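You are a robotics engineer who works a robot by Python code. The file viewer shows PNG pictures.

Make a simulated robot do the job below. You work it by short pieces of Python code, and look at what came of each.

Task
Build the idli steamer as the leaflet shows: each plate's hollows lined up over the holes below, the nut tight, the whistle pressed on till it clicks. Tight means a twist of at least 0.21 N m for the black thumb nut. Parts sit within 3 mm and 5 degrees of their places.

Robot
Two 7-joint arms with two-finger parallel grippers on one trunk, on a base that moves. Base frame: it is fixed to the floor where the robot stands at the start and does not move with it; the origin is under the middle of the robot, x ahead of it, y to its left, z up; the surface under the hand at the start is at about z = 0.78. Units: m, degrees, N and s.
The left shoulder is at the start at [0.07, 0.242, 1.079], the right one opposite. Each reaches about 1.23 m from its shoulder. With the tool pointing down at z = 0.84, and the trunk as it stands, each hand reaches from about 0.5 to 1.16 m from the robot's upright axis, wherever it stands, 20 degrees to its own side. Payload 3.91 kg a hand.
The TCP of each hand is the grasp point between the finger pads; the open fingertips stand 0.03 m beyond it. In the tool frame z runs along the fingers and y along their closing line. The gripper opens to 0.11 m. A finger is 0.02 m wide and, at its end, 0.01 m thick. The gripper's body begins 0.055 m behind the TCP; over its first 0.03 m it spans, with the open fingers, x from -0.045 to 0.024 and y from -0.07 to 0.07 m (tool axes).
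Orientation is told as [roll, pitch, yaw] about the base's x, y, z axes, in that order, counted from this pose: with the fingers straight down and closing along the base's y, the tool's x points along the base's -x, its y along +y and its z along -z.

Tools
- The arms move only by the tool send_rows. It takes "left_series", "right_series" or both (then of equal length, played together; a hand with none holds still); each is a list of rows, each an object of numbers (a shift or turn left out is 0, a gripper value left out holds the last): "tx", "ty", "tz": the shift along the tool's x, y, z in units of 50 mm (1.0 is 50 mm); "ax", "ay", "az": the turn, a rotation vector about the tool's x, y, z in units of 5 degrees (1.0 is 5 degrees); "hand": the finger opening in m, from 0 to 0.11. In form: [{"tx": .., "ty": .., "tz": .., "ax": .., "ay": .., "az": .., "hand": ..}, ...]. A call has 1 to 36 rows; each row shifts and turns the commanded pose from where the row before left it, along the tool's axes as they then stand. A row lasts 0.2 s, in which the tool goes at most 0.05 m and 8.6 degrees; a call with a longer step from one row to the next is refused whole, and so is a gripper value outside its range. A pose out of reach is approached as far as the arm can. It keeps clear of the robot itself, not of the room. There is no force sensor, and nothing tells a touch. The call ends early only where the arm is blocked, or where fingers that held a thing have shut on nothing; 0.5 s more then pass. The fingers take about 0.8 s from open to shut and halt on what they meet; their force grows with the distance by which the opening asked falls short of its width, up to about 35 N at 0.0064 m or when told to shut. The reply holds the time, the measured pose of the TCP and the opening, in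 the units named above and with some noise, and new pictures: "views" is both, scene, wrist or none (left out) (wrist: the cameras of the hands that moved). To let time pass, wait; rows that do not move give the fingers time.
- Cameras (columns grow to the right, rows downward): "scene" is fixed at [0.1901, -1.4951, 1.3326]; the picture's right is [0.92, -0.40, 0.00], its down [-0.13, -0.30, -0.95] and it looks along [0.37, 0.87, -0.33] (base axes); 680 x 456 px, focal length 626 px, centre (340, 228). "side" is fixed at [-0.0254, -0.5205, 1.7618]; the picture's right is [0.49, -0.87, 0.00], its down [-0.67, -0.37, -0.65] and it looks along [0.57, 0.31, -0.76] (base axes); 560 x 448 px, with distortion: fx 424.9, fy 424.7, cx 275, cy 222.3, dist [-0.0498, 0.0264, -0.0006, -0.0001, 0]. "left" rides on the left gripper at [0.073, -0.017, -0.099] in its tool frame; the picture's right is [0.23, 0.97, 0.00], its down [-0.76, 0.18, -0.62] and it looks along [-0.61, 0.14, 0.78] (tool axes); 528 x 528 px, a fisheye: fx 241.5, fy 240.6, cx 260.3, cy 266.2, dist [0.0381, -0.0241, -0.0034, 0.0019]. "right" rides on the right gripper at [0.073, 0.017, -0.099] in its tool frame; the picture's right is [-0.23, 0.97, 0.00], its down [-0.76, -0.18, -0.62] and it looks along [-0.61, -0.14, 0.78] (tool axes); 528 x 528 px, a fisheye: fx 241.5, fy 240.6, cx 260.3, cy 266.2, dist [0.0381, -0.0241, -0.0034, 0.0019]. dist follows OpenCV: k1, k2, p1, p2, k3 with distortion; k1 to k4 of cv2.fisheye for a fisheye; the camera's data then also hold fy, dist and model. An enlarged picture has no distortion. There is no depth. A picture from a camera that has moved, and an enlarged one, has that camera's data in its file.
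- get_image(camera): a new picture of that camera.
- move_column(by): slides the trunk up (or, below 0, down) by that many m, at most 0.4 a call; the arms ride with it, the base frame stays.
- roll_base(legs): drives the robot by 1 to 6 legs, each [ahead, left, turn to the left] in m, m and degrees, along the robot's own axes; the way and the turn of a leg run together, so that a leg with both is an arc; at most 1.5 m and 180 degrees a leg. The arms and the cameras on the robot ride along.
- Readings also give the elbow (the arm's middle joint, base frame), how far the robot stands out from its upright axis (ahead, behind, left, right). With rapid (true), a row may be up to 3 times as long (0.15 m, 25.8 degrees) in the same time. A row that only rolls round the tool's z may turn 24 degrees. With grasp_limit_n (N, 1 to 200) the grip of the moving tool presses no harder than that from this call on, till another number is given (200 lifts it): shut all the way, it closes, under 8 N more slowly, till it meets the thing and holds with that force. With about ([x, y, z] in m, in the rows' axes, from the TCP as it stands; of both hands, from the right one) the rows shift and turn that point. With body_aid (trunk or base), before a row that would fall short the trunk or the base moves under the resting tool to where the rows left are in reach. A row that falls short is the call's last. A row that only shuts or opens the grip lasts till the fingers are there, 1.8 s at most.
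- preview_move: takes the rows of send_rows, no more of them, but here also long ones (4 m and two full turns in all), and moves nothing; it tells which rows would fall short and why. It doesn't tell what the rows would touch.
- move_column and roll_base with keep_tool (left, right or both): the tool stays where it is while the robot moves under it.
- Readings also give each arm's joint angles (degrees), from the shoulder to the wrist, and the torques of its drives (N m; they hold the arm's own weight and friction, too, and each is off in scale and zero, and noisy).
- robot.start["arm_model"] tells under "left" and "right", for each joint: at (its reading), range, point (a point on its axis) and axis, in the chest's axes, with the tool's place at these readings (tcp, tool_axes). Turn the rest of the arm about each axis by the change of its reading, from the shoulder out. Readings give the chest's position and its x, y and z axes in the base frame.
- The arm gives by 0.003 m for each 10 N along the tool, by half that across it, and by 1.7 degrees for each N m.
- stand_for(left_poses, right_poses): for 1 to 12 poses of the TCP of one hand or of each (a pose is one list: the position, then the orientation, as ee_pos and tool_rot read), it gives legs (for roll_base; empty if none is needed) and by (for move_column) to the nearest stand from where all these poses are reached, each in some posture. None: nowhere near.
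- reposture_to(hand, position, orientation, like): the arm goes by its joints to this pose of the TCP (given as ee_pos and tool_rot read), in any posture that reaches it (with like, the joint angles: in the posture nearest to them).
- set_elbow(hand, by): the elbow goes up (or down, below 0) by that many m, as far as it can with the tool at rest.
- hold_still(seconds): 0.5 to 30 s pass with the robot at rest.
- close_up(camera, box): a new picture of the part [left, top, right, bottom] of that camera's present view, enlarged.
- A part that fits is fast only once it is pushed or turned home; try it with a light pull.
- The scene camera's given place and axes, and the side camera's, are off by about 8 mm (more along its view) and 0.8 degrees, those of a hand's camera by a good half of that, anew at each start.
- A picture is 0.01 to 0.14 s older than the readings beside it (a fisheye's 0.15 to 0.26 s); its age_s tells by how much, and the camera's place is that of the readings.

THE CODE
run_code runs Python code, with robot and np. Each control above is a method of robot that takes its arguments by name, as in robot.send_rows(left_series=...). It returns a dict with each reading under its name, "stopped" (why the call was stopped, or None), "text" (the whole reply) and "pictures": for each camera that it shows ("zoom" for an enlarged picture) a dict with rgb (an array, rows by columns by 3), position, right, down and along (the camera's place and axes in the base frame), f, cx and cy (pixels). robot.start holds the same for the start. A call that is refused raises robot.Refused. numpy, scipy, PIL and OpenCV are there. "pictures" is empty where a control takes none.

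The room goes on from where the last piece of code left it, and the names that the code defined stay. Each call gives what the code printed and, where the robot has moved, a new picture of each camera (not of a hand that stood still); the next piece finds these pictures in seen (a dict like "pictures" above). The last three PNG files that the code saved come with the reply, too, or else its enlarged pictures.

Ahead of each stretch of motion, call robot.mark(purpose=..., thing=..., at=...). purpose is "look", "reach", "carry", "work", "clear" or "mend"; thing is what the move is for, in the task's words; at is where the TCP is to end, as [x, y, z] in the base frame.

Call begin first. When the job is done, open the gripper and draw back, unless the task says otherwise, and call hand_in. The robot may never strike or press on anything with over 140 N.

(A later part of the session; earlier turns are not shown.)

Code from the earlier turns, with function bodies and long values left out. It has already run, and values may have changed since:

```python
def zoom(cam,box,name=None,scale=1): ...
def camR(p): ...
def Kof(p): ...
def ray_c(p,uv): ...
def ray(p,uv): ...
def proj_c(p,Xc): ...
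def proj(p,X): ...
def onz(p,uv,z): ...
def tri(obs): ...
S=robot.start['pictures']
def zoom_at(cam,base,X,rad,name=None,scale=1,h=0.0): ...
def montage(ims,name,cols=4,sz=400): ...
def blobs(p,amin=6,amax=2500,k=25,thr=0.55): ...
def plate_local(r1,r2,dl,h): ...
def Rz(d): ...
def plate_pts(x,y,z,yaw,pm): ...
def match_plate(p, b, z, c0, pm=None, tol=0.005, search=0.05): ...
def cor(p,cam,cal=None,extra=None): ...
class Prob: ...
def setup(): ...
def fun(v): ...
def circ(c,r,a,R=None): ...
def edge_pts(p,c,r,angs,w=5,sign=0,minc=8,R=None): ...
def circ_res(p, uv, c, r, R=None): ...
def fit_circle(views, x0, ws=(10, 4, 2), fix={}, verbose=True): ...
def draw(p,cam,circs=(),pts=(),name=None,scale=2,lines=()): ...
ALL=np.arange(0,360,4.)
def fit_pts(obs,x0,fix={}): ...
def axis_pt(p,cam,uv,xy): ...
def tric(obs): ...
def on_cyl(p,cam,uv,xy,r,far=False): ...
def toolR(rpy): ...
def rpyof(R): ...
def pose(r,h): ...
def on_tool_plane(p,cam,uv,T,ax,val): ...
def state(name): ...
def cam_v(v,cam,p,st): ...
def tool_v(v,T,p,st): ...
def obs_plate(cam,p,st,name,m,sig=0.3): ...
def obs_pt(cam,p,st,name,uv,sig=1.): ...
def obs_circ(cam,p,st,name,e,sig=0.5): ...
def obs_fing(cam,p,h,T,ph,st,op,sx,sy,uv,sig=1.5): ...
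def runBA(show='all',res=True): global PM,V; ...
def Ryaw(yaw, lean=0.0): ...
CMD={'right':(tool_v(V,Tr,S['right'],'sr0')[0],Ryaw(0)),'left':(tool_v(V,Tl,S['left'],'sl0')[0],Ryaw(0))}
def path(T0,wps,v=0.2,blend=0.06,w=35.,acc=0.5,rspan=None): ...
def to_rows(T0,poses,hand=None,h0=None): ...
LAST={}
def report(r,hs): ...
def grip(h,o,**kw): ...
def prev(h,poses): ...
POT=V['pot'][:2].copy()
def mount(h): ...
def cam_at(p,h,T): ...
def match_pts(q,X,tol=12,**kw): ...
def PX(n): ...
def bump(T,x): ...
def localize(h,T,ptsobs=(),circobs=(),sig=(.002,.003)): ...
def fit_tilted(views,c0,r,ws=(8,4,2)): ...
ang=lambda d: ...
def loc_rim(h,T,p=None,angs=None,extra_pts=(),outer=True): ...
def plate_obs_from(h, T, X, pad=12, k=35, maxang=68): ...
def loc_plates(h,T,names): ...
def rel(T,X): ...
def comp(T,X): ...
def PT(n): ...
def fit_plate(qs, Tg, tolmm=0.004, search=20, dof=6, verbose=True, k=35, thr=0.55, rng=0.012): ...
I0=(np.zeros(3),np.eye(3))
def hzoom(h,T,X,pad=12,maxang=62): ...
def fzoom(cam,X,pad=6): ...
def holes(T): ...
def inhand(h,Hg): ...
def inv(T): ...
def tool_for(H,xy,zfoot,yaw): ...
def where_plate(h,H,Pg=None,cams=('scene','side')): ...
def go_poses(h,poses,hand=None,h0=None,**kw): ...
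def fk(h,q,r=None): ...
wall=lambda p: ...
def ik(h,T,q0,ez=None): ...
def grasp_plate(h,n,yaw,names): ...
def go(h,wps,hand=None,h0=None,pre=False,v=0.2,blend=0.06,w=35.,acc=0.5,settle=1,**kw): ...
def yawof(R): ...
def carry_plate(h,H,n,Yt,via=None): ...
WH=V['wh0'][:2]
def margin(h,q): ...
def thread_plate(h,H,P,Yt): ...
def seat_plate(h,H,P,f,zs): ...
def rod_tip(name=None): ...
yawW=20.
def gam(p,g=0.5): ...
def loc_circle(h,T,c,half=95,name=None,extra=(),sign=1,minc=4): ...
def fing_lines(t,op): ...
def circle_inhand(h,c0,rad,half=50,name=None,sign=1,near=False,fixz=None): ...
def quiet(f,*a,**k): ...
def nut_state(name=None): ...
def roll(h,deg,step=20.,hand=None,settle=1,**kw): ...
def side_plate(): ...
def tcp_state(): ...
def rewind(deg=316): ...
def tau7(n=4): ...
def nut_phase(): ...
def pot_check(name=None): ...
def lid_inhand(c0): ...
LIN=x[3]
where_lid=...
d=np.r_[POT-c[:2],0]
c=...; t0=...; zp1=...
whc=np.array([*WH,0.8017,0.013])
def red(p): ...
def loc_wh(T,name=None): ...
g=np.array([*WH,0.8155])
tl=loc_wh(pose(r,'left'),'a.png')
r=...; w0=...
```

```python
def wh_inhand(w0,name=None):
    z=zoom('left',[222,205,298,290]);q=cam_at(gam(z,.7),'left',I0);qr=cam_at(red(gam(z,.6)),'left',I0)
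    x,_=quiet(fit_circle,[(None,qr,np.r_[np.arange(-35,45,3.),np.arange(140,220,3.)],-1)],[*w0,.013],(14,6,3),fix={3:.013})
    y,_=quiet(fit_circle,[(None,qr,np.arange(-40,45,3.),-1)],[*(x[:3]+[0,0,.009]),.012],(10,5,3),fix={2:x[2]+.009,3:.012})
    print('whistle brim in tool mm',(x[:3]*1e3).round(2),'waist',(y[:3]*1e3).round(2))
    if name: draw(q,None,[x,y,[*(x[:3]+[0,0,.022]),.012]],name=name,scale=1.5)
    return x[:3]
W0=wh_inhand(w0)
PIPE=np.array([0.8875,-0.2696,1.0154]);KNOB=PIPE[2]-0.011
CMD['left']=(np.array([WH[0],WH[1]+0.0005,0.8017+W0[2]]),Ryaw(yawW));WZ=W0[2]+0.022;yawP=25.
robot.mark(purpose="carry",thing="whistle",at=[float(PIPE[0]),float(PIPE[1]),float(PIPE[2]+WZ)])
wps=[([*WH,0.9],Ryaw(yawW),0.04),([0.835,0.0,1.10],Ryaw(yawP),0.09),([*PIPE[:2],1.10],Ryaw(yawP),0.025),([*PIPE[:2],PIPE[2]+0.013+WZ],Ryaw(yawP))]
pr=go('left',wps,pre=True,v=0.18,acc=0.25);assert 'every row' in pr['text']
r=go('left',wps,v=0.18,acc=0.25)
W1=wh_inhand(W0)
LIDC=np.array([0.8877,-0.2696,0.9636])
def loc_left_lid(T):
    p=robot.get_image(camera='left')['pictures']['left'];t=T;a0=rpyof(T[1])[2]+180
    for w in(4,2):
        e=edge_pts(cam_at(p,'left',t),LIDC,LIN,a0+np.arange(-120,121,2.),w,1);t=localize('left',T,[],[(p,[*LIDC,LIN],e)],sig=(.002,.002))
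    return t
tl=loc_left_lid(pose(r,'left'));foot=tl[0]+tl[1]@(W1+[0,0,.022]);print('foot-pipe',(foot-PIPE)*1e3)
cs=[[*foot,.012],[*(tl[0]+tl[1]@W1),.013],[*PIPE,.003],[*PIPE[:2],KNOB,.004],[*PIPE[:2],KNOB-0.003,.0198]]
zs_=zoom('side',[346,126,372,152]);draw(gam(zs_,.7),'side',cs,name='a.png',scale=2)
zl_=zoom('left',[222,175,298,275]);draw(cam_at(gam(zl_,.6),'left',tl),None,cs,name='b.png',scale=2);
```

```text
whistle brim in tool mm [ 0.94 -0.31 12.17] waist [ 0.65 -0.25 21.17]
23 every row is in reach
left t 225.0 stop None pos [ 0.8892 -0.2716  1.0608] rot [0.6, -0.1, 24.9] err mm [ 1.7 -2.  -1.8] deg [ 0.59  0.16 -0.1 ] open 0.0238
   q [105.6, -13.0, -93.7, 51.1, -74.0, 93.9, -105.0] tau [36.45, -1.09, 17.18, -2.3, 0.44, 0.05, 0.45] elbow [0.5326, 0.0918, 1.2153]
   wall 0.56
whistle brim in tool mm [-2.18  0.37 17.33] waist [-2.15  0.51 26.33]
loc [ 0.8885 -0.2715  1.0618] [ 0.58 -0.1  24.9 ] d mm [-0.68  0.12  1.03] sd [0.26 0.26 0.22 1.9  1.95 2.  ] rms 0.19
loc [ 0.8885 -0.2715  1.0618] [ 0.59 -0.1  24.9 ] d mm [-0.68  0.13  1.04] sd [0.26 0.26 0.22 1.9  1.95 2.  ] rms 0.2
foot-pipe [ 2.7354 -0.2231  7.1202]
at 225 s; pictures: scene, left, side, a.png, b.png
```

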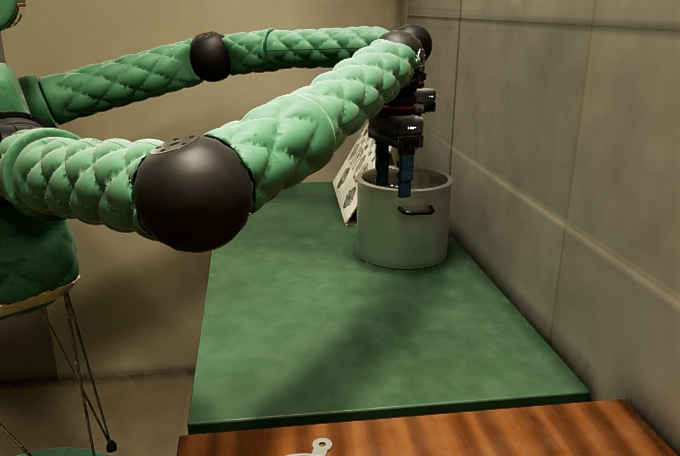

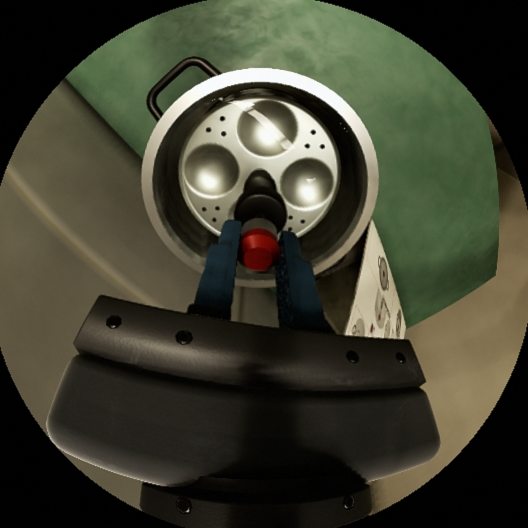

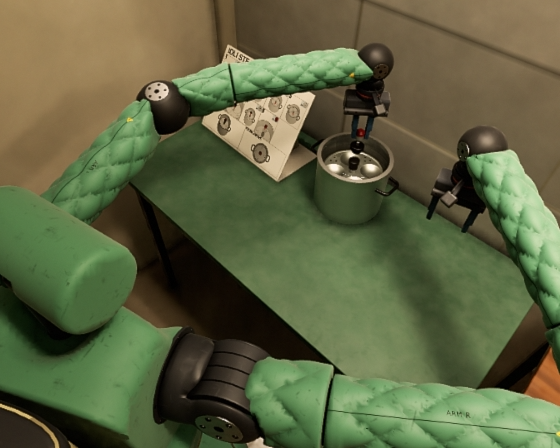

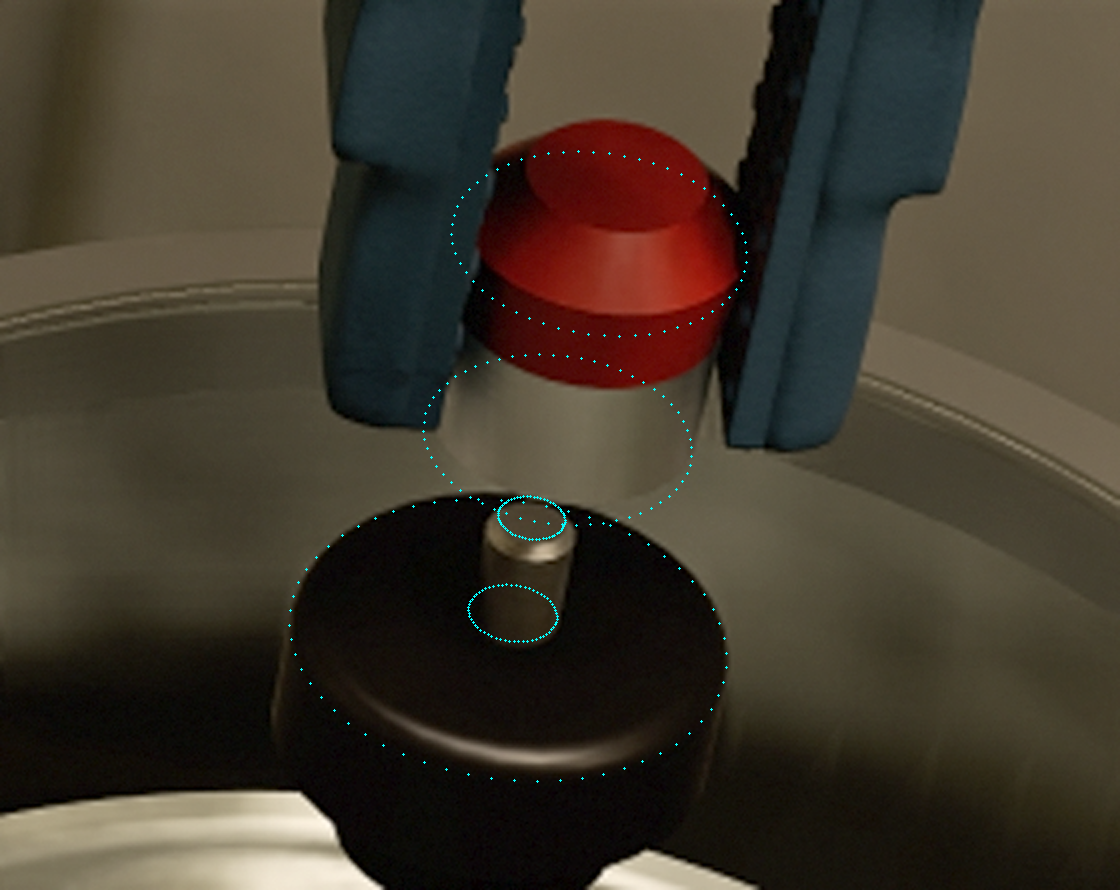

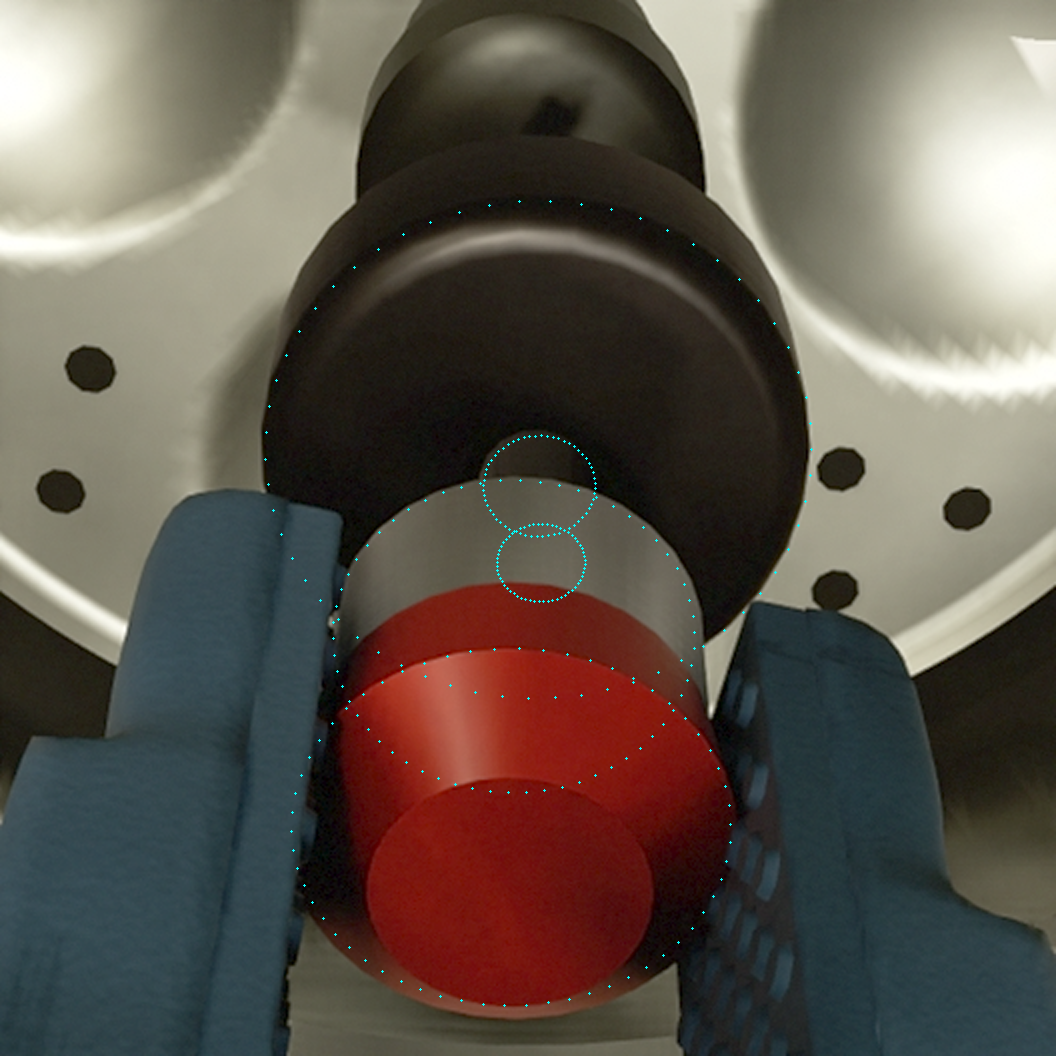

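```python
ql=cam_at(zl_,'left',tl);qs=cor(zs_,'side')
top,e=tri([(ql,np.array([510.5,891])/2),(qs,np.array([617.5,176.5])/2)]);print('cap',top,e,'in tool',tl[1].T@(top-tl[0])*1e3)
# right hand camera
Tr_=pose(r,'right');u=proj(cam_at(S['right'],'right',Tr_),PIPE+[0,0,0.015])[0];zr_=zoom('right',[u[0]-16,u[1]-16,u[0]+16,u[1]+16]);qr=cam_at(zr_,'right',Tr_)
draw(gam(qr,.6),None,pts=[top,PIPE],name='a.png',scale=2);print(zr_['f'],proj(qr,[top,PIPE])*2)
# pipe: side ray with the knob's edges in the scene camera
print(axis_pt(zp1,'scene',np.array([[264,500],[672,500]])/1.5,PIPE[:2]))
for zz in(1.0150,1.0155,1.016):
    X=onz(qs,np.array([531.5,519.5])/2,zz)[0];print(X,axis_pt(zp1,'scene',np.array([[264,500],[672,500]])/1.5,X[:2])[:,0].mean()*1e3)
```

```text
cap [ 0.8884 -0.2713  1.0532] [0.4, 0.4] in tool [0.0102 0.0935 8.5972]
1091.9 [[703.9283 722.7272]
 [299.1889 387.2519]]
[[-0.0196  0.9944]
 [ 0.0204  0.9956]]
[ 0.8878 -0.2695  1.015 ] 0.20349698773316008
[ 0.8872 -0.2697  1.0155] 0.6527155505172428
[ 0.8866 -0.2699  1.016 ] 1.101934320337358
at 225 s; pictures: a.png
```

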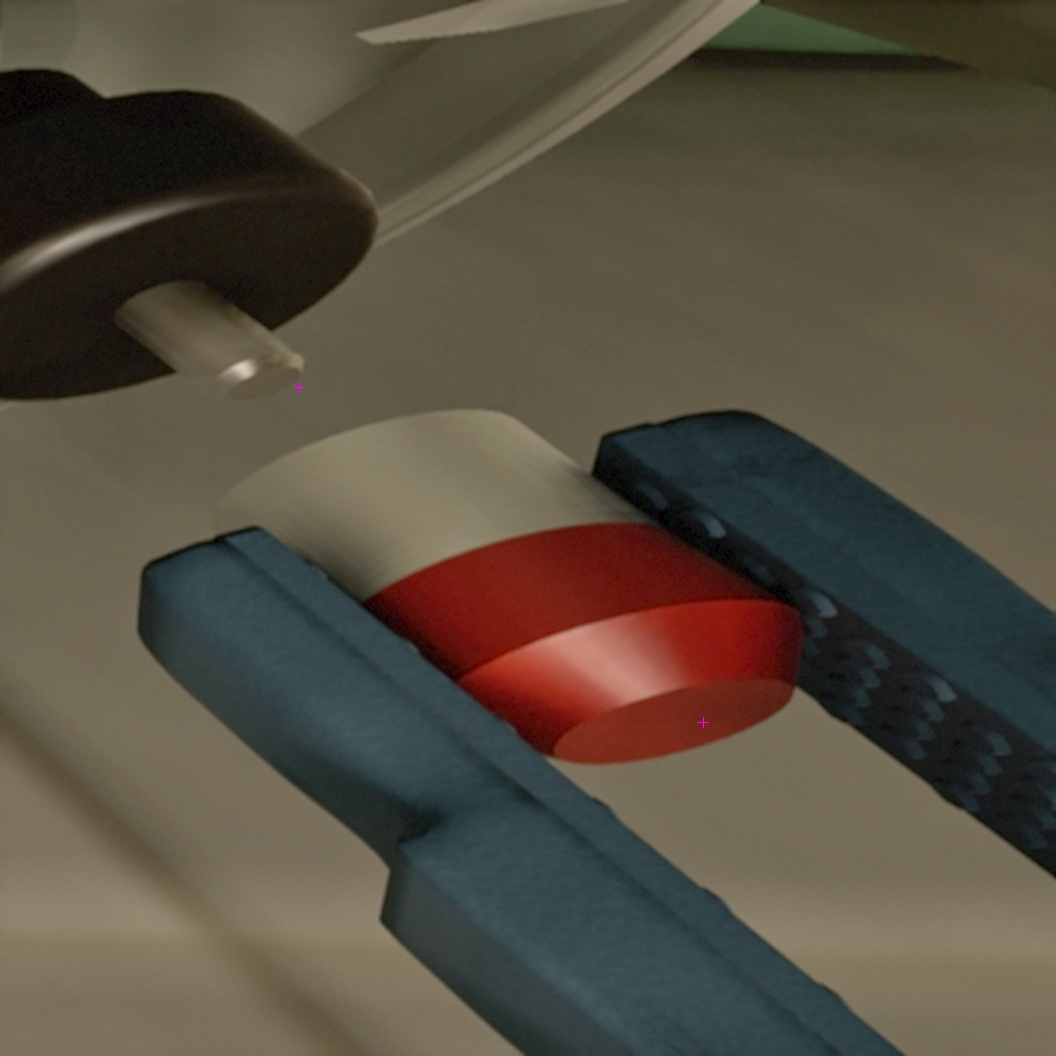

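```python
PIPE=np.array([0.8879,-0.2695,1.0149]);KNOB=PIPE[2]-0.0108
d=ray(qr,np.array([265,381])/2)[0];e_=PIPE-qr['position'];sh=e_-d*(e_@d);print('right cam shift',sh*1e3)
TR_=(Tr_[0]+sh,Tr_[1]);qr=cam_at(zr_,'right',TR_);RBOX=[u[0]-20,u[1]-19,u[0]+16,u[1]+17]
top,e=tri([(qr,np.array([673,721])/2),(qs,np.array([617.5,176.5])/2)]);print('cap',top,e,'in tool',tl[1].T@(top-tl[0])*1e3)
WHH=0.0273
foot=top+tl[1][:,2]*WHH;print('foot-pipe',(foot-PIPE)*1e3)
Fw=tl[1].T@(foot-tl[0]);CMD['left']=tl;Rw=Ryaw(yawP)
r=go('left',[(PIPE+[0,0,0.0025]-Rw@Fw,Rw)],v=0.025,acc=0.1)
def wh_views(marks=(),dz=0):
    zs=zoom('side',[346,126,372,152]);zr=zoom('right',RBOX)
    X=PIPE+[0,0,dz]
    cs=[[*(X+[0,0,WHH]),.008],[*X,.012],[*PIPE[:2],KNOB-0.003,.0198]]
    draw(gam(zs,.7),'side',cs,name='a.png',scale=2);draw(gam(cam_at(zr,'right',TR_),.6),None,cs,pts=[PIPE],name='b.png',scale=2)
    return cor(zs,'side'),cam_at(zr,'right',TR_)
tl=loc_left_lid(pose(r,'left'));print('foot-pipe by hand camera',(tl[0]+tl[1]@Fw-PIPE)*1e3)
qs,qr=wh_views(dz=0.0025)
```

```text
right cam shift [-0.5421  1.1882  1.2104]
cap [ 0.8888 -0.271   1.0535] [0.2, 0.2] in tool [-0.4093  0.2135  8.3826]
foot-pipe [ 0.8024 -1.2475 11.2655]
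left t 226.2 stop None pos [ 0.888  -0.2692  1.0538] rot [-0.2, 0.0, 24.8] err mm [0.4 0.7 0.7] deg [-0.18 -0.08 -0.2 ] open 0.0238
   q [105.1, -12.1, -93.7, 52.8, -74.2, 92.8, -104.2] tau [36.95, 1.36, 16.72, -2.07, 0.13, 0.23, 0.39] elbow [0.5329, 0.1009, 1.2116]
   wall 0.551
loc [ 0.8865 -0.2678  1.0544] [-0.19  0.02 24.8 ] d mm [-1.49  1.37  0.62] sd [0.25 0.25 0.21 1.88 1.98 2.  ] rms 0.2
loc [ 0.8865 -0.2678  1.0544] [-0.18  0.01 24.8 ] d mm [-1.49  1.35  0.63] sd [0.25 0.25 0.21 1.89 1.98 2.  ] rms 0.19
foot-pipe by hand camera [-1.0703  1.9137  3.8444]
at 226 s; pictures: scene, left, side, a.png, b.png
```

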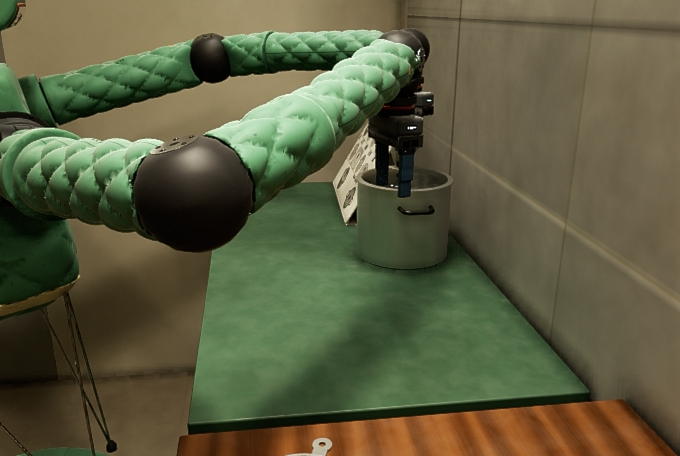

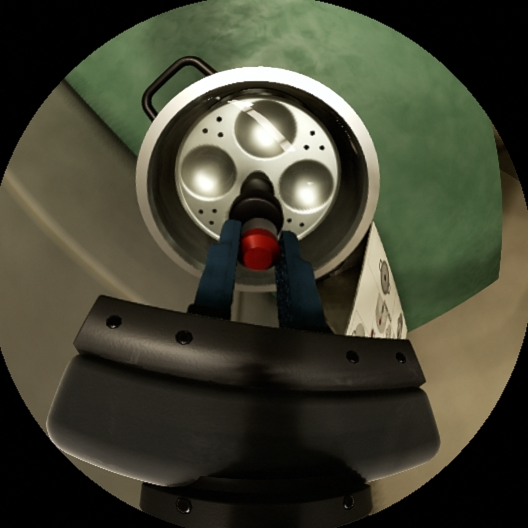

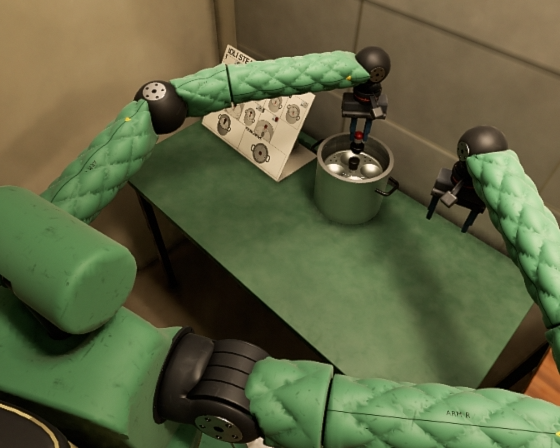

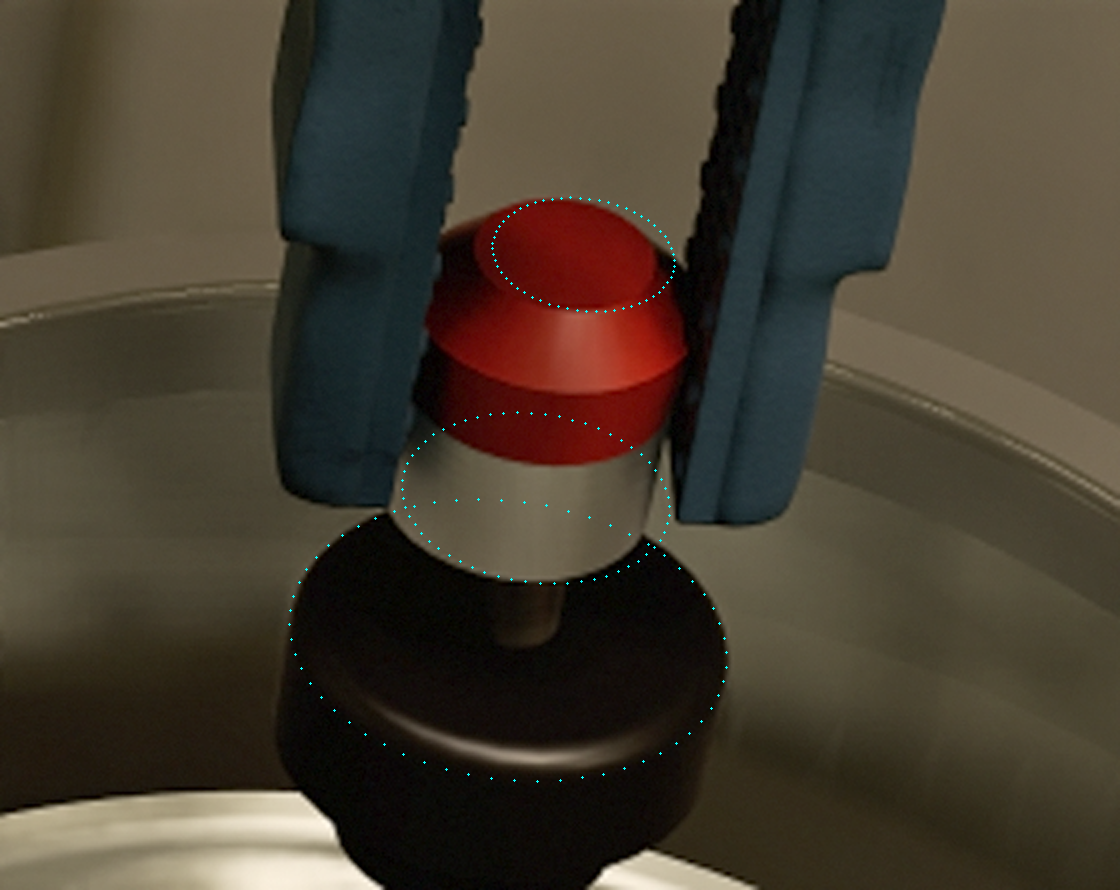

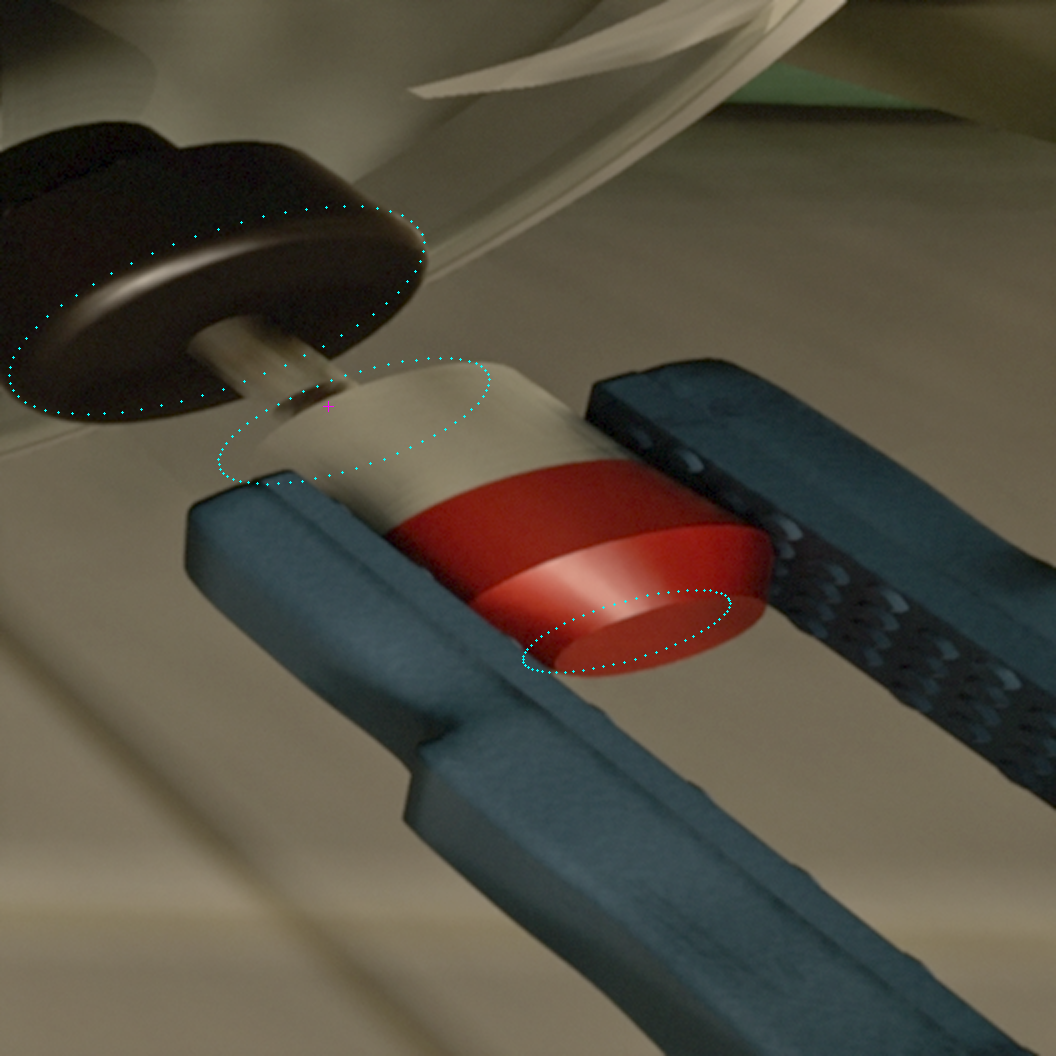

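```python
top,e=tri([(qr,np.array([660,636])/2),(qs,np.array([564.5,254.5])/2)]);foot=top+tl[1][:,2]*WHH;print('foot-pipe',(foot-PIPE)*1e3,e)
Fw=(Fw+tl[1].T@(foot-tl[0]))/2
d=np.r_[(PIPE-foot)[:2],0]*0.85;t0=CMD['left']
r=go_poses('left',[(t0[0]+d*s+[0,0,-z],t0[1]) for s,z in((0.7,0.001),(1,0.0022),(1,0.0022))])
tl=loc_left_lid(pose(r,'left'));off=tl[0]+tl[1]@Fw-PIPE;print('foot-pipe by hand camera',off*1e3)
if np.linalg.norm(off[:2])<0.0008:
    robot.mark(purpose="work",thing="whistle",at=[float(PIPE[0]),float(PIPE[1]),float(KNOB+Fw[2])])
    t0=CMD['left'];r=go('left',[(t0[0]+[-off[0]*.5,-off[1]*.5,-off[2]-0.007],t0[1])],v=0.02,acc=0.08)
    tl=loc_left_lid(pose(r,'left'));off=tl[0]+tl[1]@Fw-PIPE;print('foot-pipe by hand camera',off*1e3)
qs,qr=wh_views(dz=off[2])
```

```text
foot-pipe [-1.5837  0.9824  3.6039] [0.4, 0.4]
left t 226.8 stop None pos [ 0.8901 -0.2702  1.0493] rot [-0.2, 0.0, 24.7] err mm [ 1.1  0.5 -1.6] deg [-0.18 -0.08 -0.3 ] open 0.0238
   q [104.9, -12.3, -93.8, 52.4, -74.3, 92.7, -104.5] tau [36.2, 1.29, 16.53, -1.18, 0.07, 0.35, 0.52] elbow [0.5331, 0.1019, 1.2111]
loc [ 0.8877 -0.2689  1.0511] [-0.15 -0.03 24.7 ] d mm [-2.4   1.29  1.85] sd [0.24 0.28 0.21 2.16 1.95 2.  ] rms 0.27
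loc [ 0.8875 -0.2687  1.0515] [-0.18  0.01 24.7 ] d mm [-2.55  1.52  2.19] sd [0.24 0.25 0.2  1.91 2.   2.  ] rms 0.25
foot-pipe by hand camera [-0.2913  0.6134  0.7916]
left t 227.9 stop None pos [ 0.8888 -0.2708  1.043 ] rot [-0.2, 0.0, 24.8] err mm [-0.3  0.2 -0.1] deg [-0.18 -0.08 -0.2 ] open 0.0238
   q [104.6, -12.2, -94.0, 52.8, -74.5, 92.3, -104.2] tau [36.82, 0.76, 17.46, -1.69, 0.21, 0.41, 0.05] elbow [0.5323, 0.0981, 1.2053]
   wall 0.554
loc [ 0.8877 -0.2694  1.0436] [-0.19  0.01 24.8 ] d mm [-1.06  1.42  0.59] sd [0.22 0.23 0.19 1.86 1.95 2.  ] rms 0.19
loc [ 0.8878 -0.2694  1.0436] [-0.19  0.01 24.8 ] d mm [-1.04  1.38  0.56] sd [0.22 0.23 0.19 1.87 1.95 2.  ] rms 0.2
foot-pipe by hand camera [-0.072  -0.1274 -7.1448]
at 228 s; pictures: scene, left, side, a.png, b.png
```

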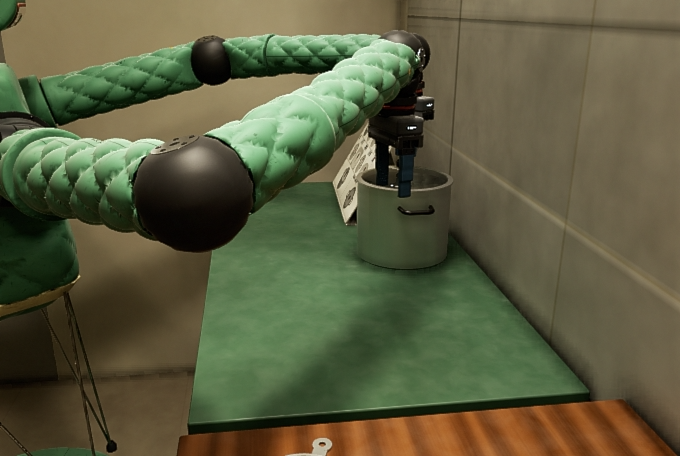

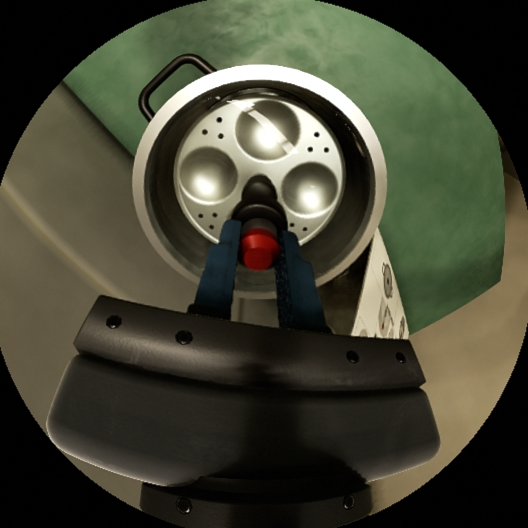

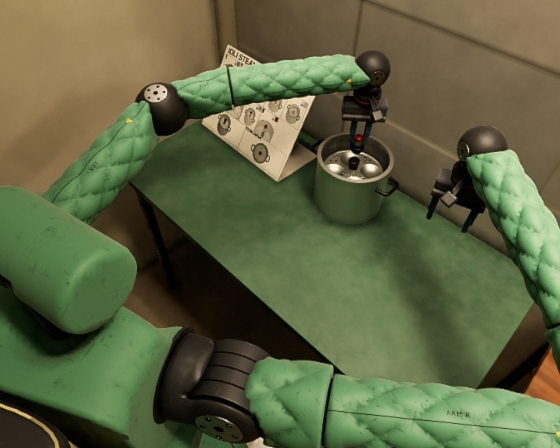

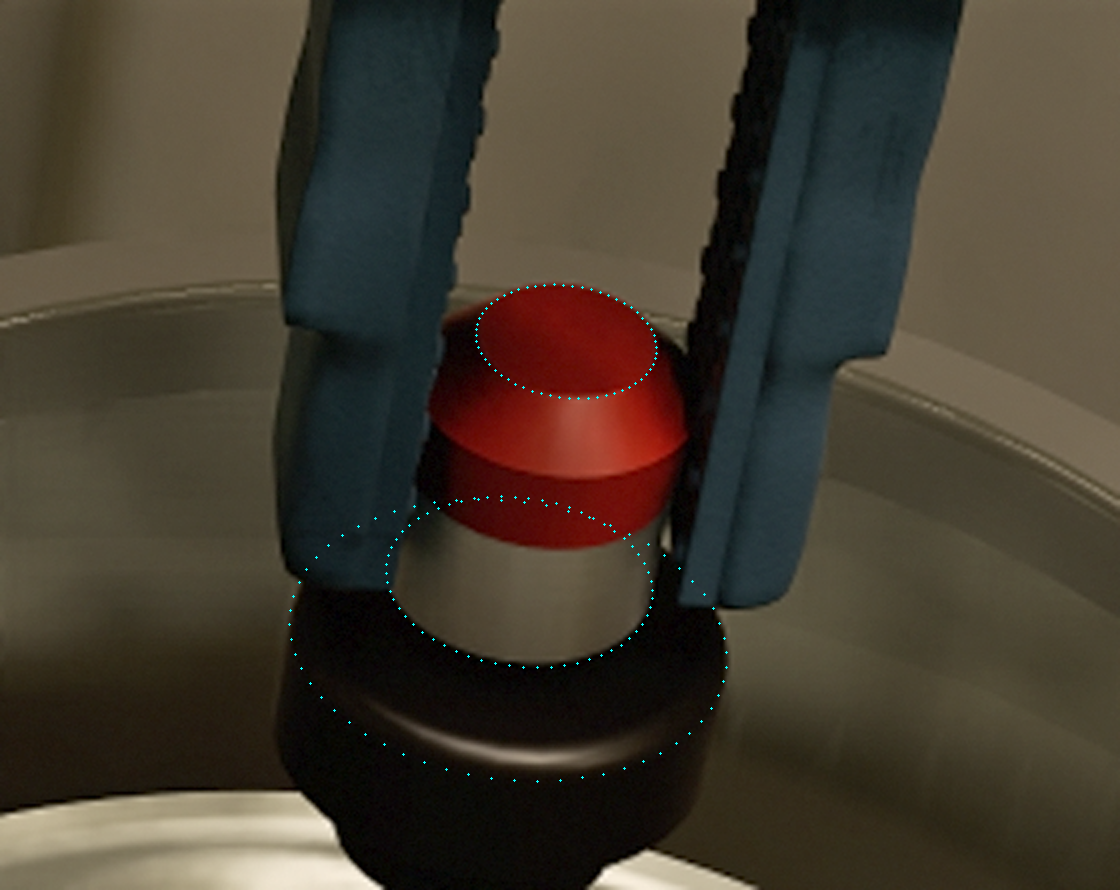

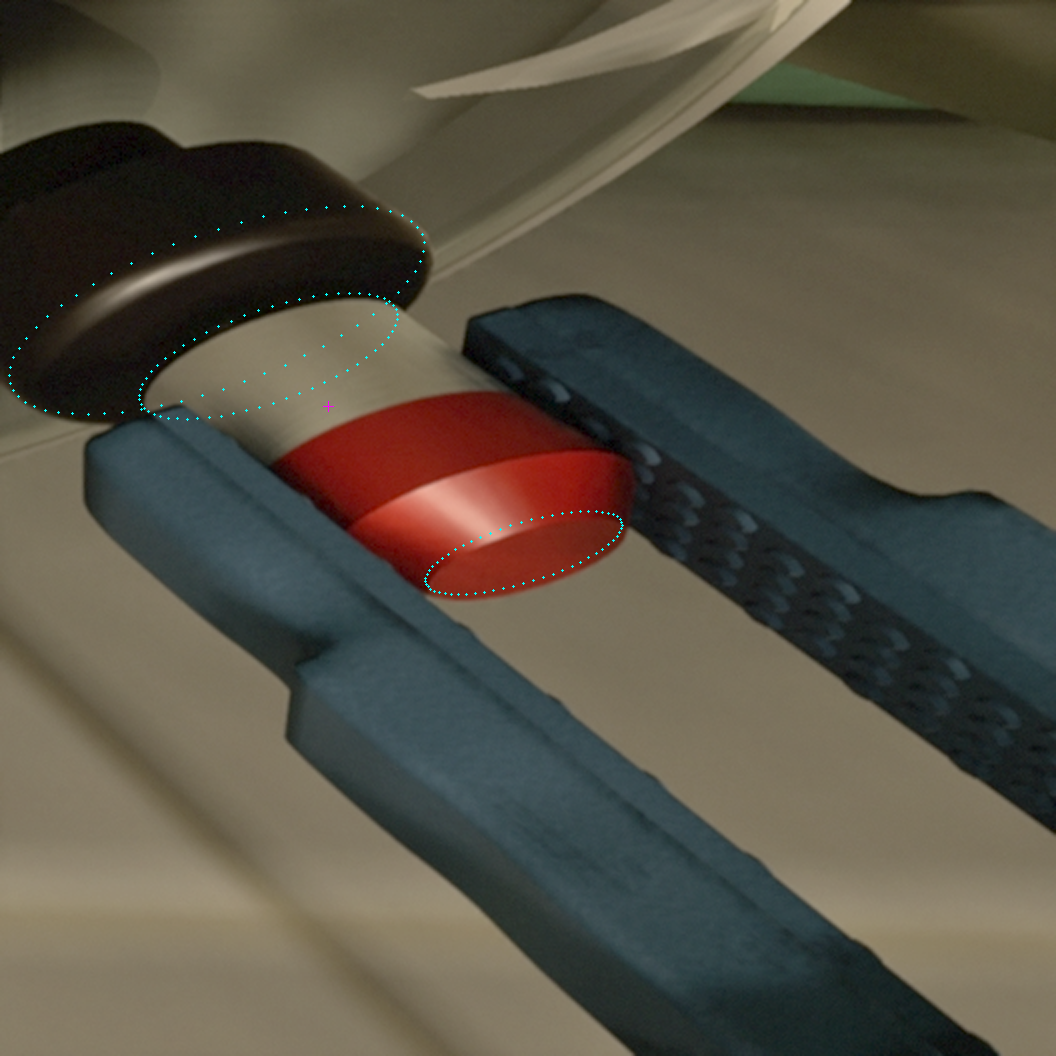

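```python
def wh_height(zg):
    z=red(gam(zoom('side',[346,126,372,152]),.6))
    x,_=quiet(fit_circle,[('side',z,np.arange(150,245,3.),-1)],[*PIPE[:2],zg+0.013,.012],(14,6,3),fix={0:PIPE[0],1:PIPE[1],3:.012})
    print('whistle foot above knob mm',round((x[2]-0.013-KNOB)*1e3,2));return x[2]-0.013
wh_height(PIPE[2]-0.007)
t0=CMD['left'];r=go('left',[(t0[0]+[0,0,-0.0097],t0[1])],v=0.012,acc=0.06,settle=2)
tl=quiet(loc_left_lid,pose(r,'left'));off=tl[0]+tl[1]@Fw-PIPE;print('foot-pipe by hand camera',off*1e3)
zf=wh_height(PIPE[2]+off[2]);qs,qr=wh_views(dz=-0.0108)
```

```text
whistle foot above knob mm 4.3
left t 229.6 stop None pos [ 0.8896 -0.2692  1.0383] rot [-0.5, 0.1, 24.8] err mm [0.5 1.8 4.9] deg [-0.5  -0.12 -0.2 ] open 0.0238
   q [104.2, -12.0, -94.1, 53.0, -74.8, 91.8, -104.3] tau [28.16, -1.73, 9.25, -1.35, -0.29, 0.66, 0.49] elbow [0.5337, 0.1025, 1.2032]
   wall 0.549
foot-pipe by hand camera [ -0.2472  -0.3576 -11.3817]
whistle foot above knob mm -0.07
at 230 s; pictures: scene, left, side, a.png, b.png
```

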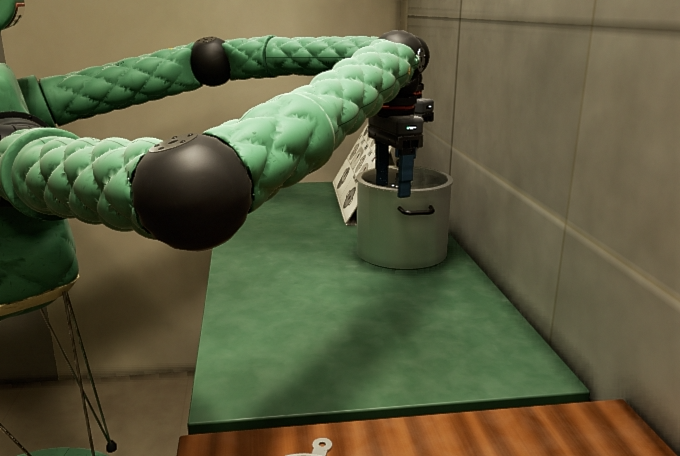

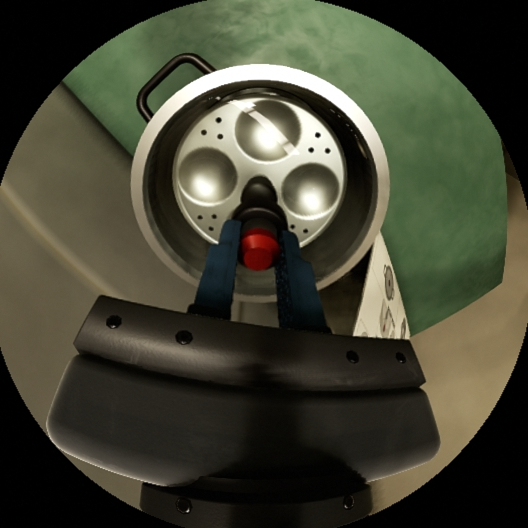

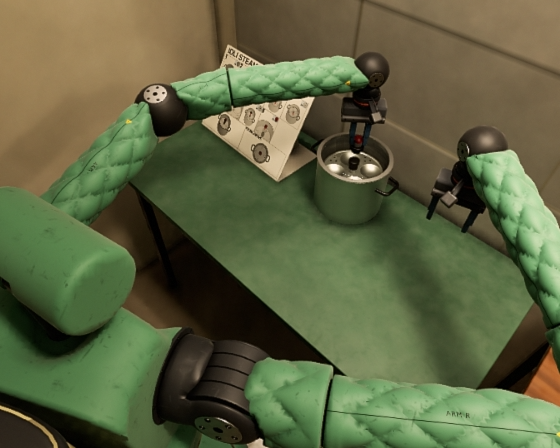

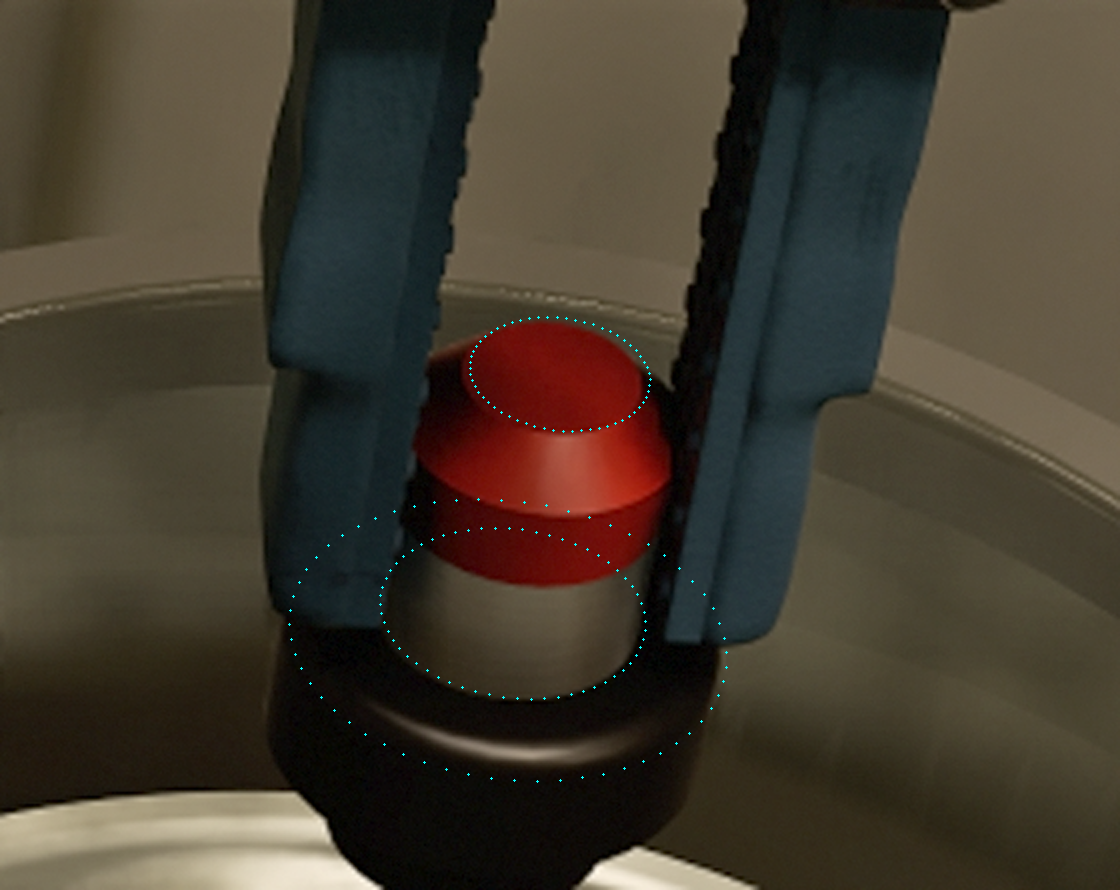

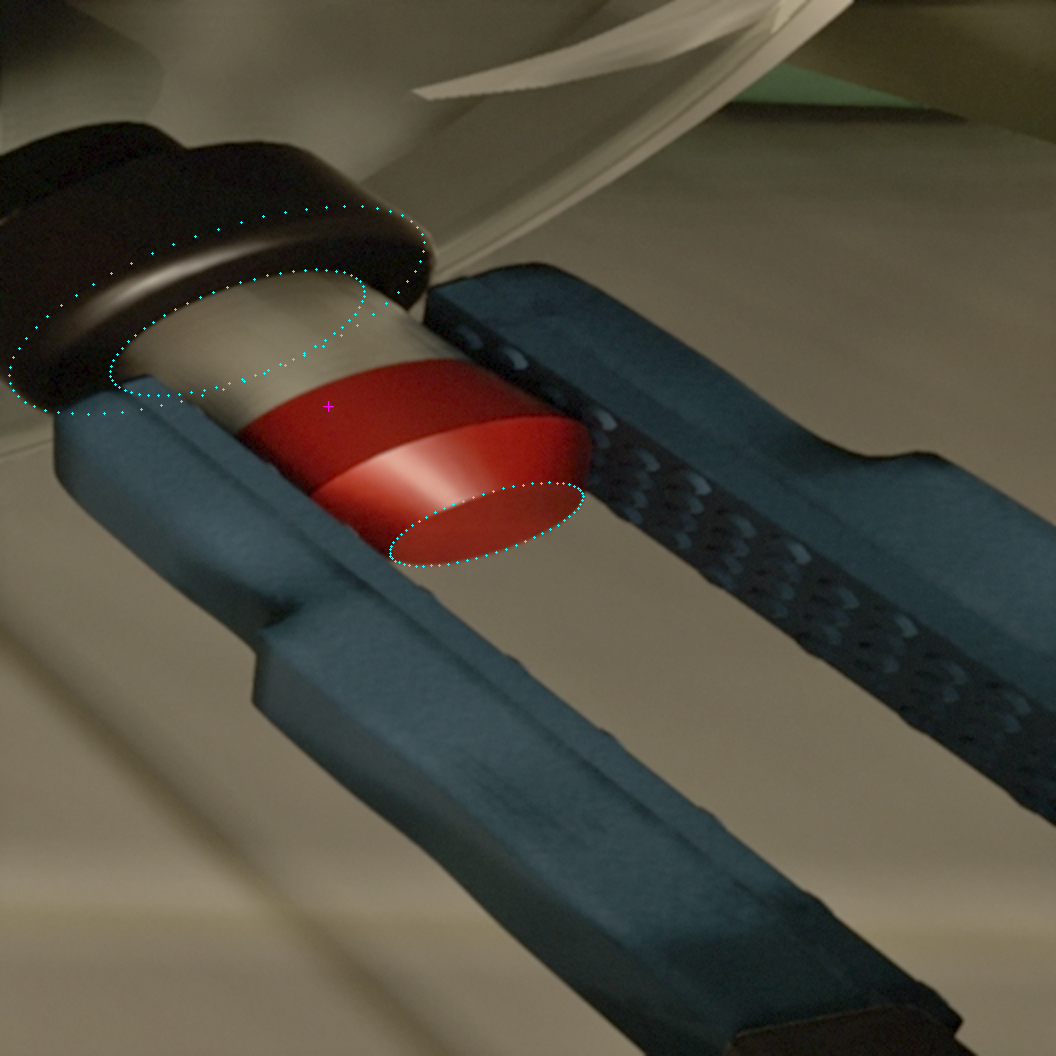

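```python
def lid_side():
    zi=zoom('side',[305,120,405,200]);zs=zoom('scene',[345,145,465,225])
    c,Rd=fit_tilted([('scene',zs,np.r_[np.arange(150,225,3.),np.arange(262,345,3.)],1),('side',zi,ALL,1)],np.array([*POT,0.964]),LIN,(6,3,2));print('lid offset mm',((c-[*POT,0.9636])*1e3).round(2));return c
lid_side()
t0=CMD['left'];r=go('left',[(t0[0]+[0,0,0.0085],t0[1])],v=0.015,acc=0.06,settle=2)
tl=quiet(loc_left_lid,pose(r,'left'));off=tl[0]+tl[1]@Fw-PIPE;print('hand relative to the lid (was -11.4)',off*1e3)
zf=wh_height(KNOB+0.0015);c=lid_side();qs,qr=wh_views(dz=-0.0108)
```

```text
centre [ 0.8879 -0.2688  0.9636] tilt [0.02 0.07] [52, 73] 0.05
lid offset mm [0.23 0.63 0.03]
left t 231.1 stop None pos [ 0.8897 -0.2699  1.041 ] rot [-0.2, 0.1, 24.9] err mm [ 0.6  1.1 -0.9] deg [-0.22  0.01 -0.1 ] open 0.0238
   q [104.4, -12.1, -94.0, 52.9, -74.7, 92.2, -104.1] tau [39.08, 0.71, 18.7, -2.69, 0.2, 0.23, 0.1] elbow [0.5346, 0.1005, 1.2074]
   wall 0.551
hand relative to the lid (was -11.4) [ -0.1086  -0.7567 -11.3652]
whistle foot above knob mm 1.77
centre [ 0.8882 -0.2693  0.9654] tilt [0.23 0.26] [50, 72] 0.23
lid offset mm [0.46 0.07 1.76]
at 231 s; pictures: scene, side, a.png, b.png
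```

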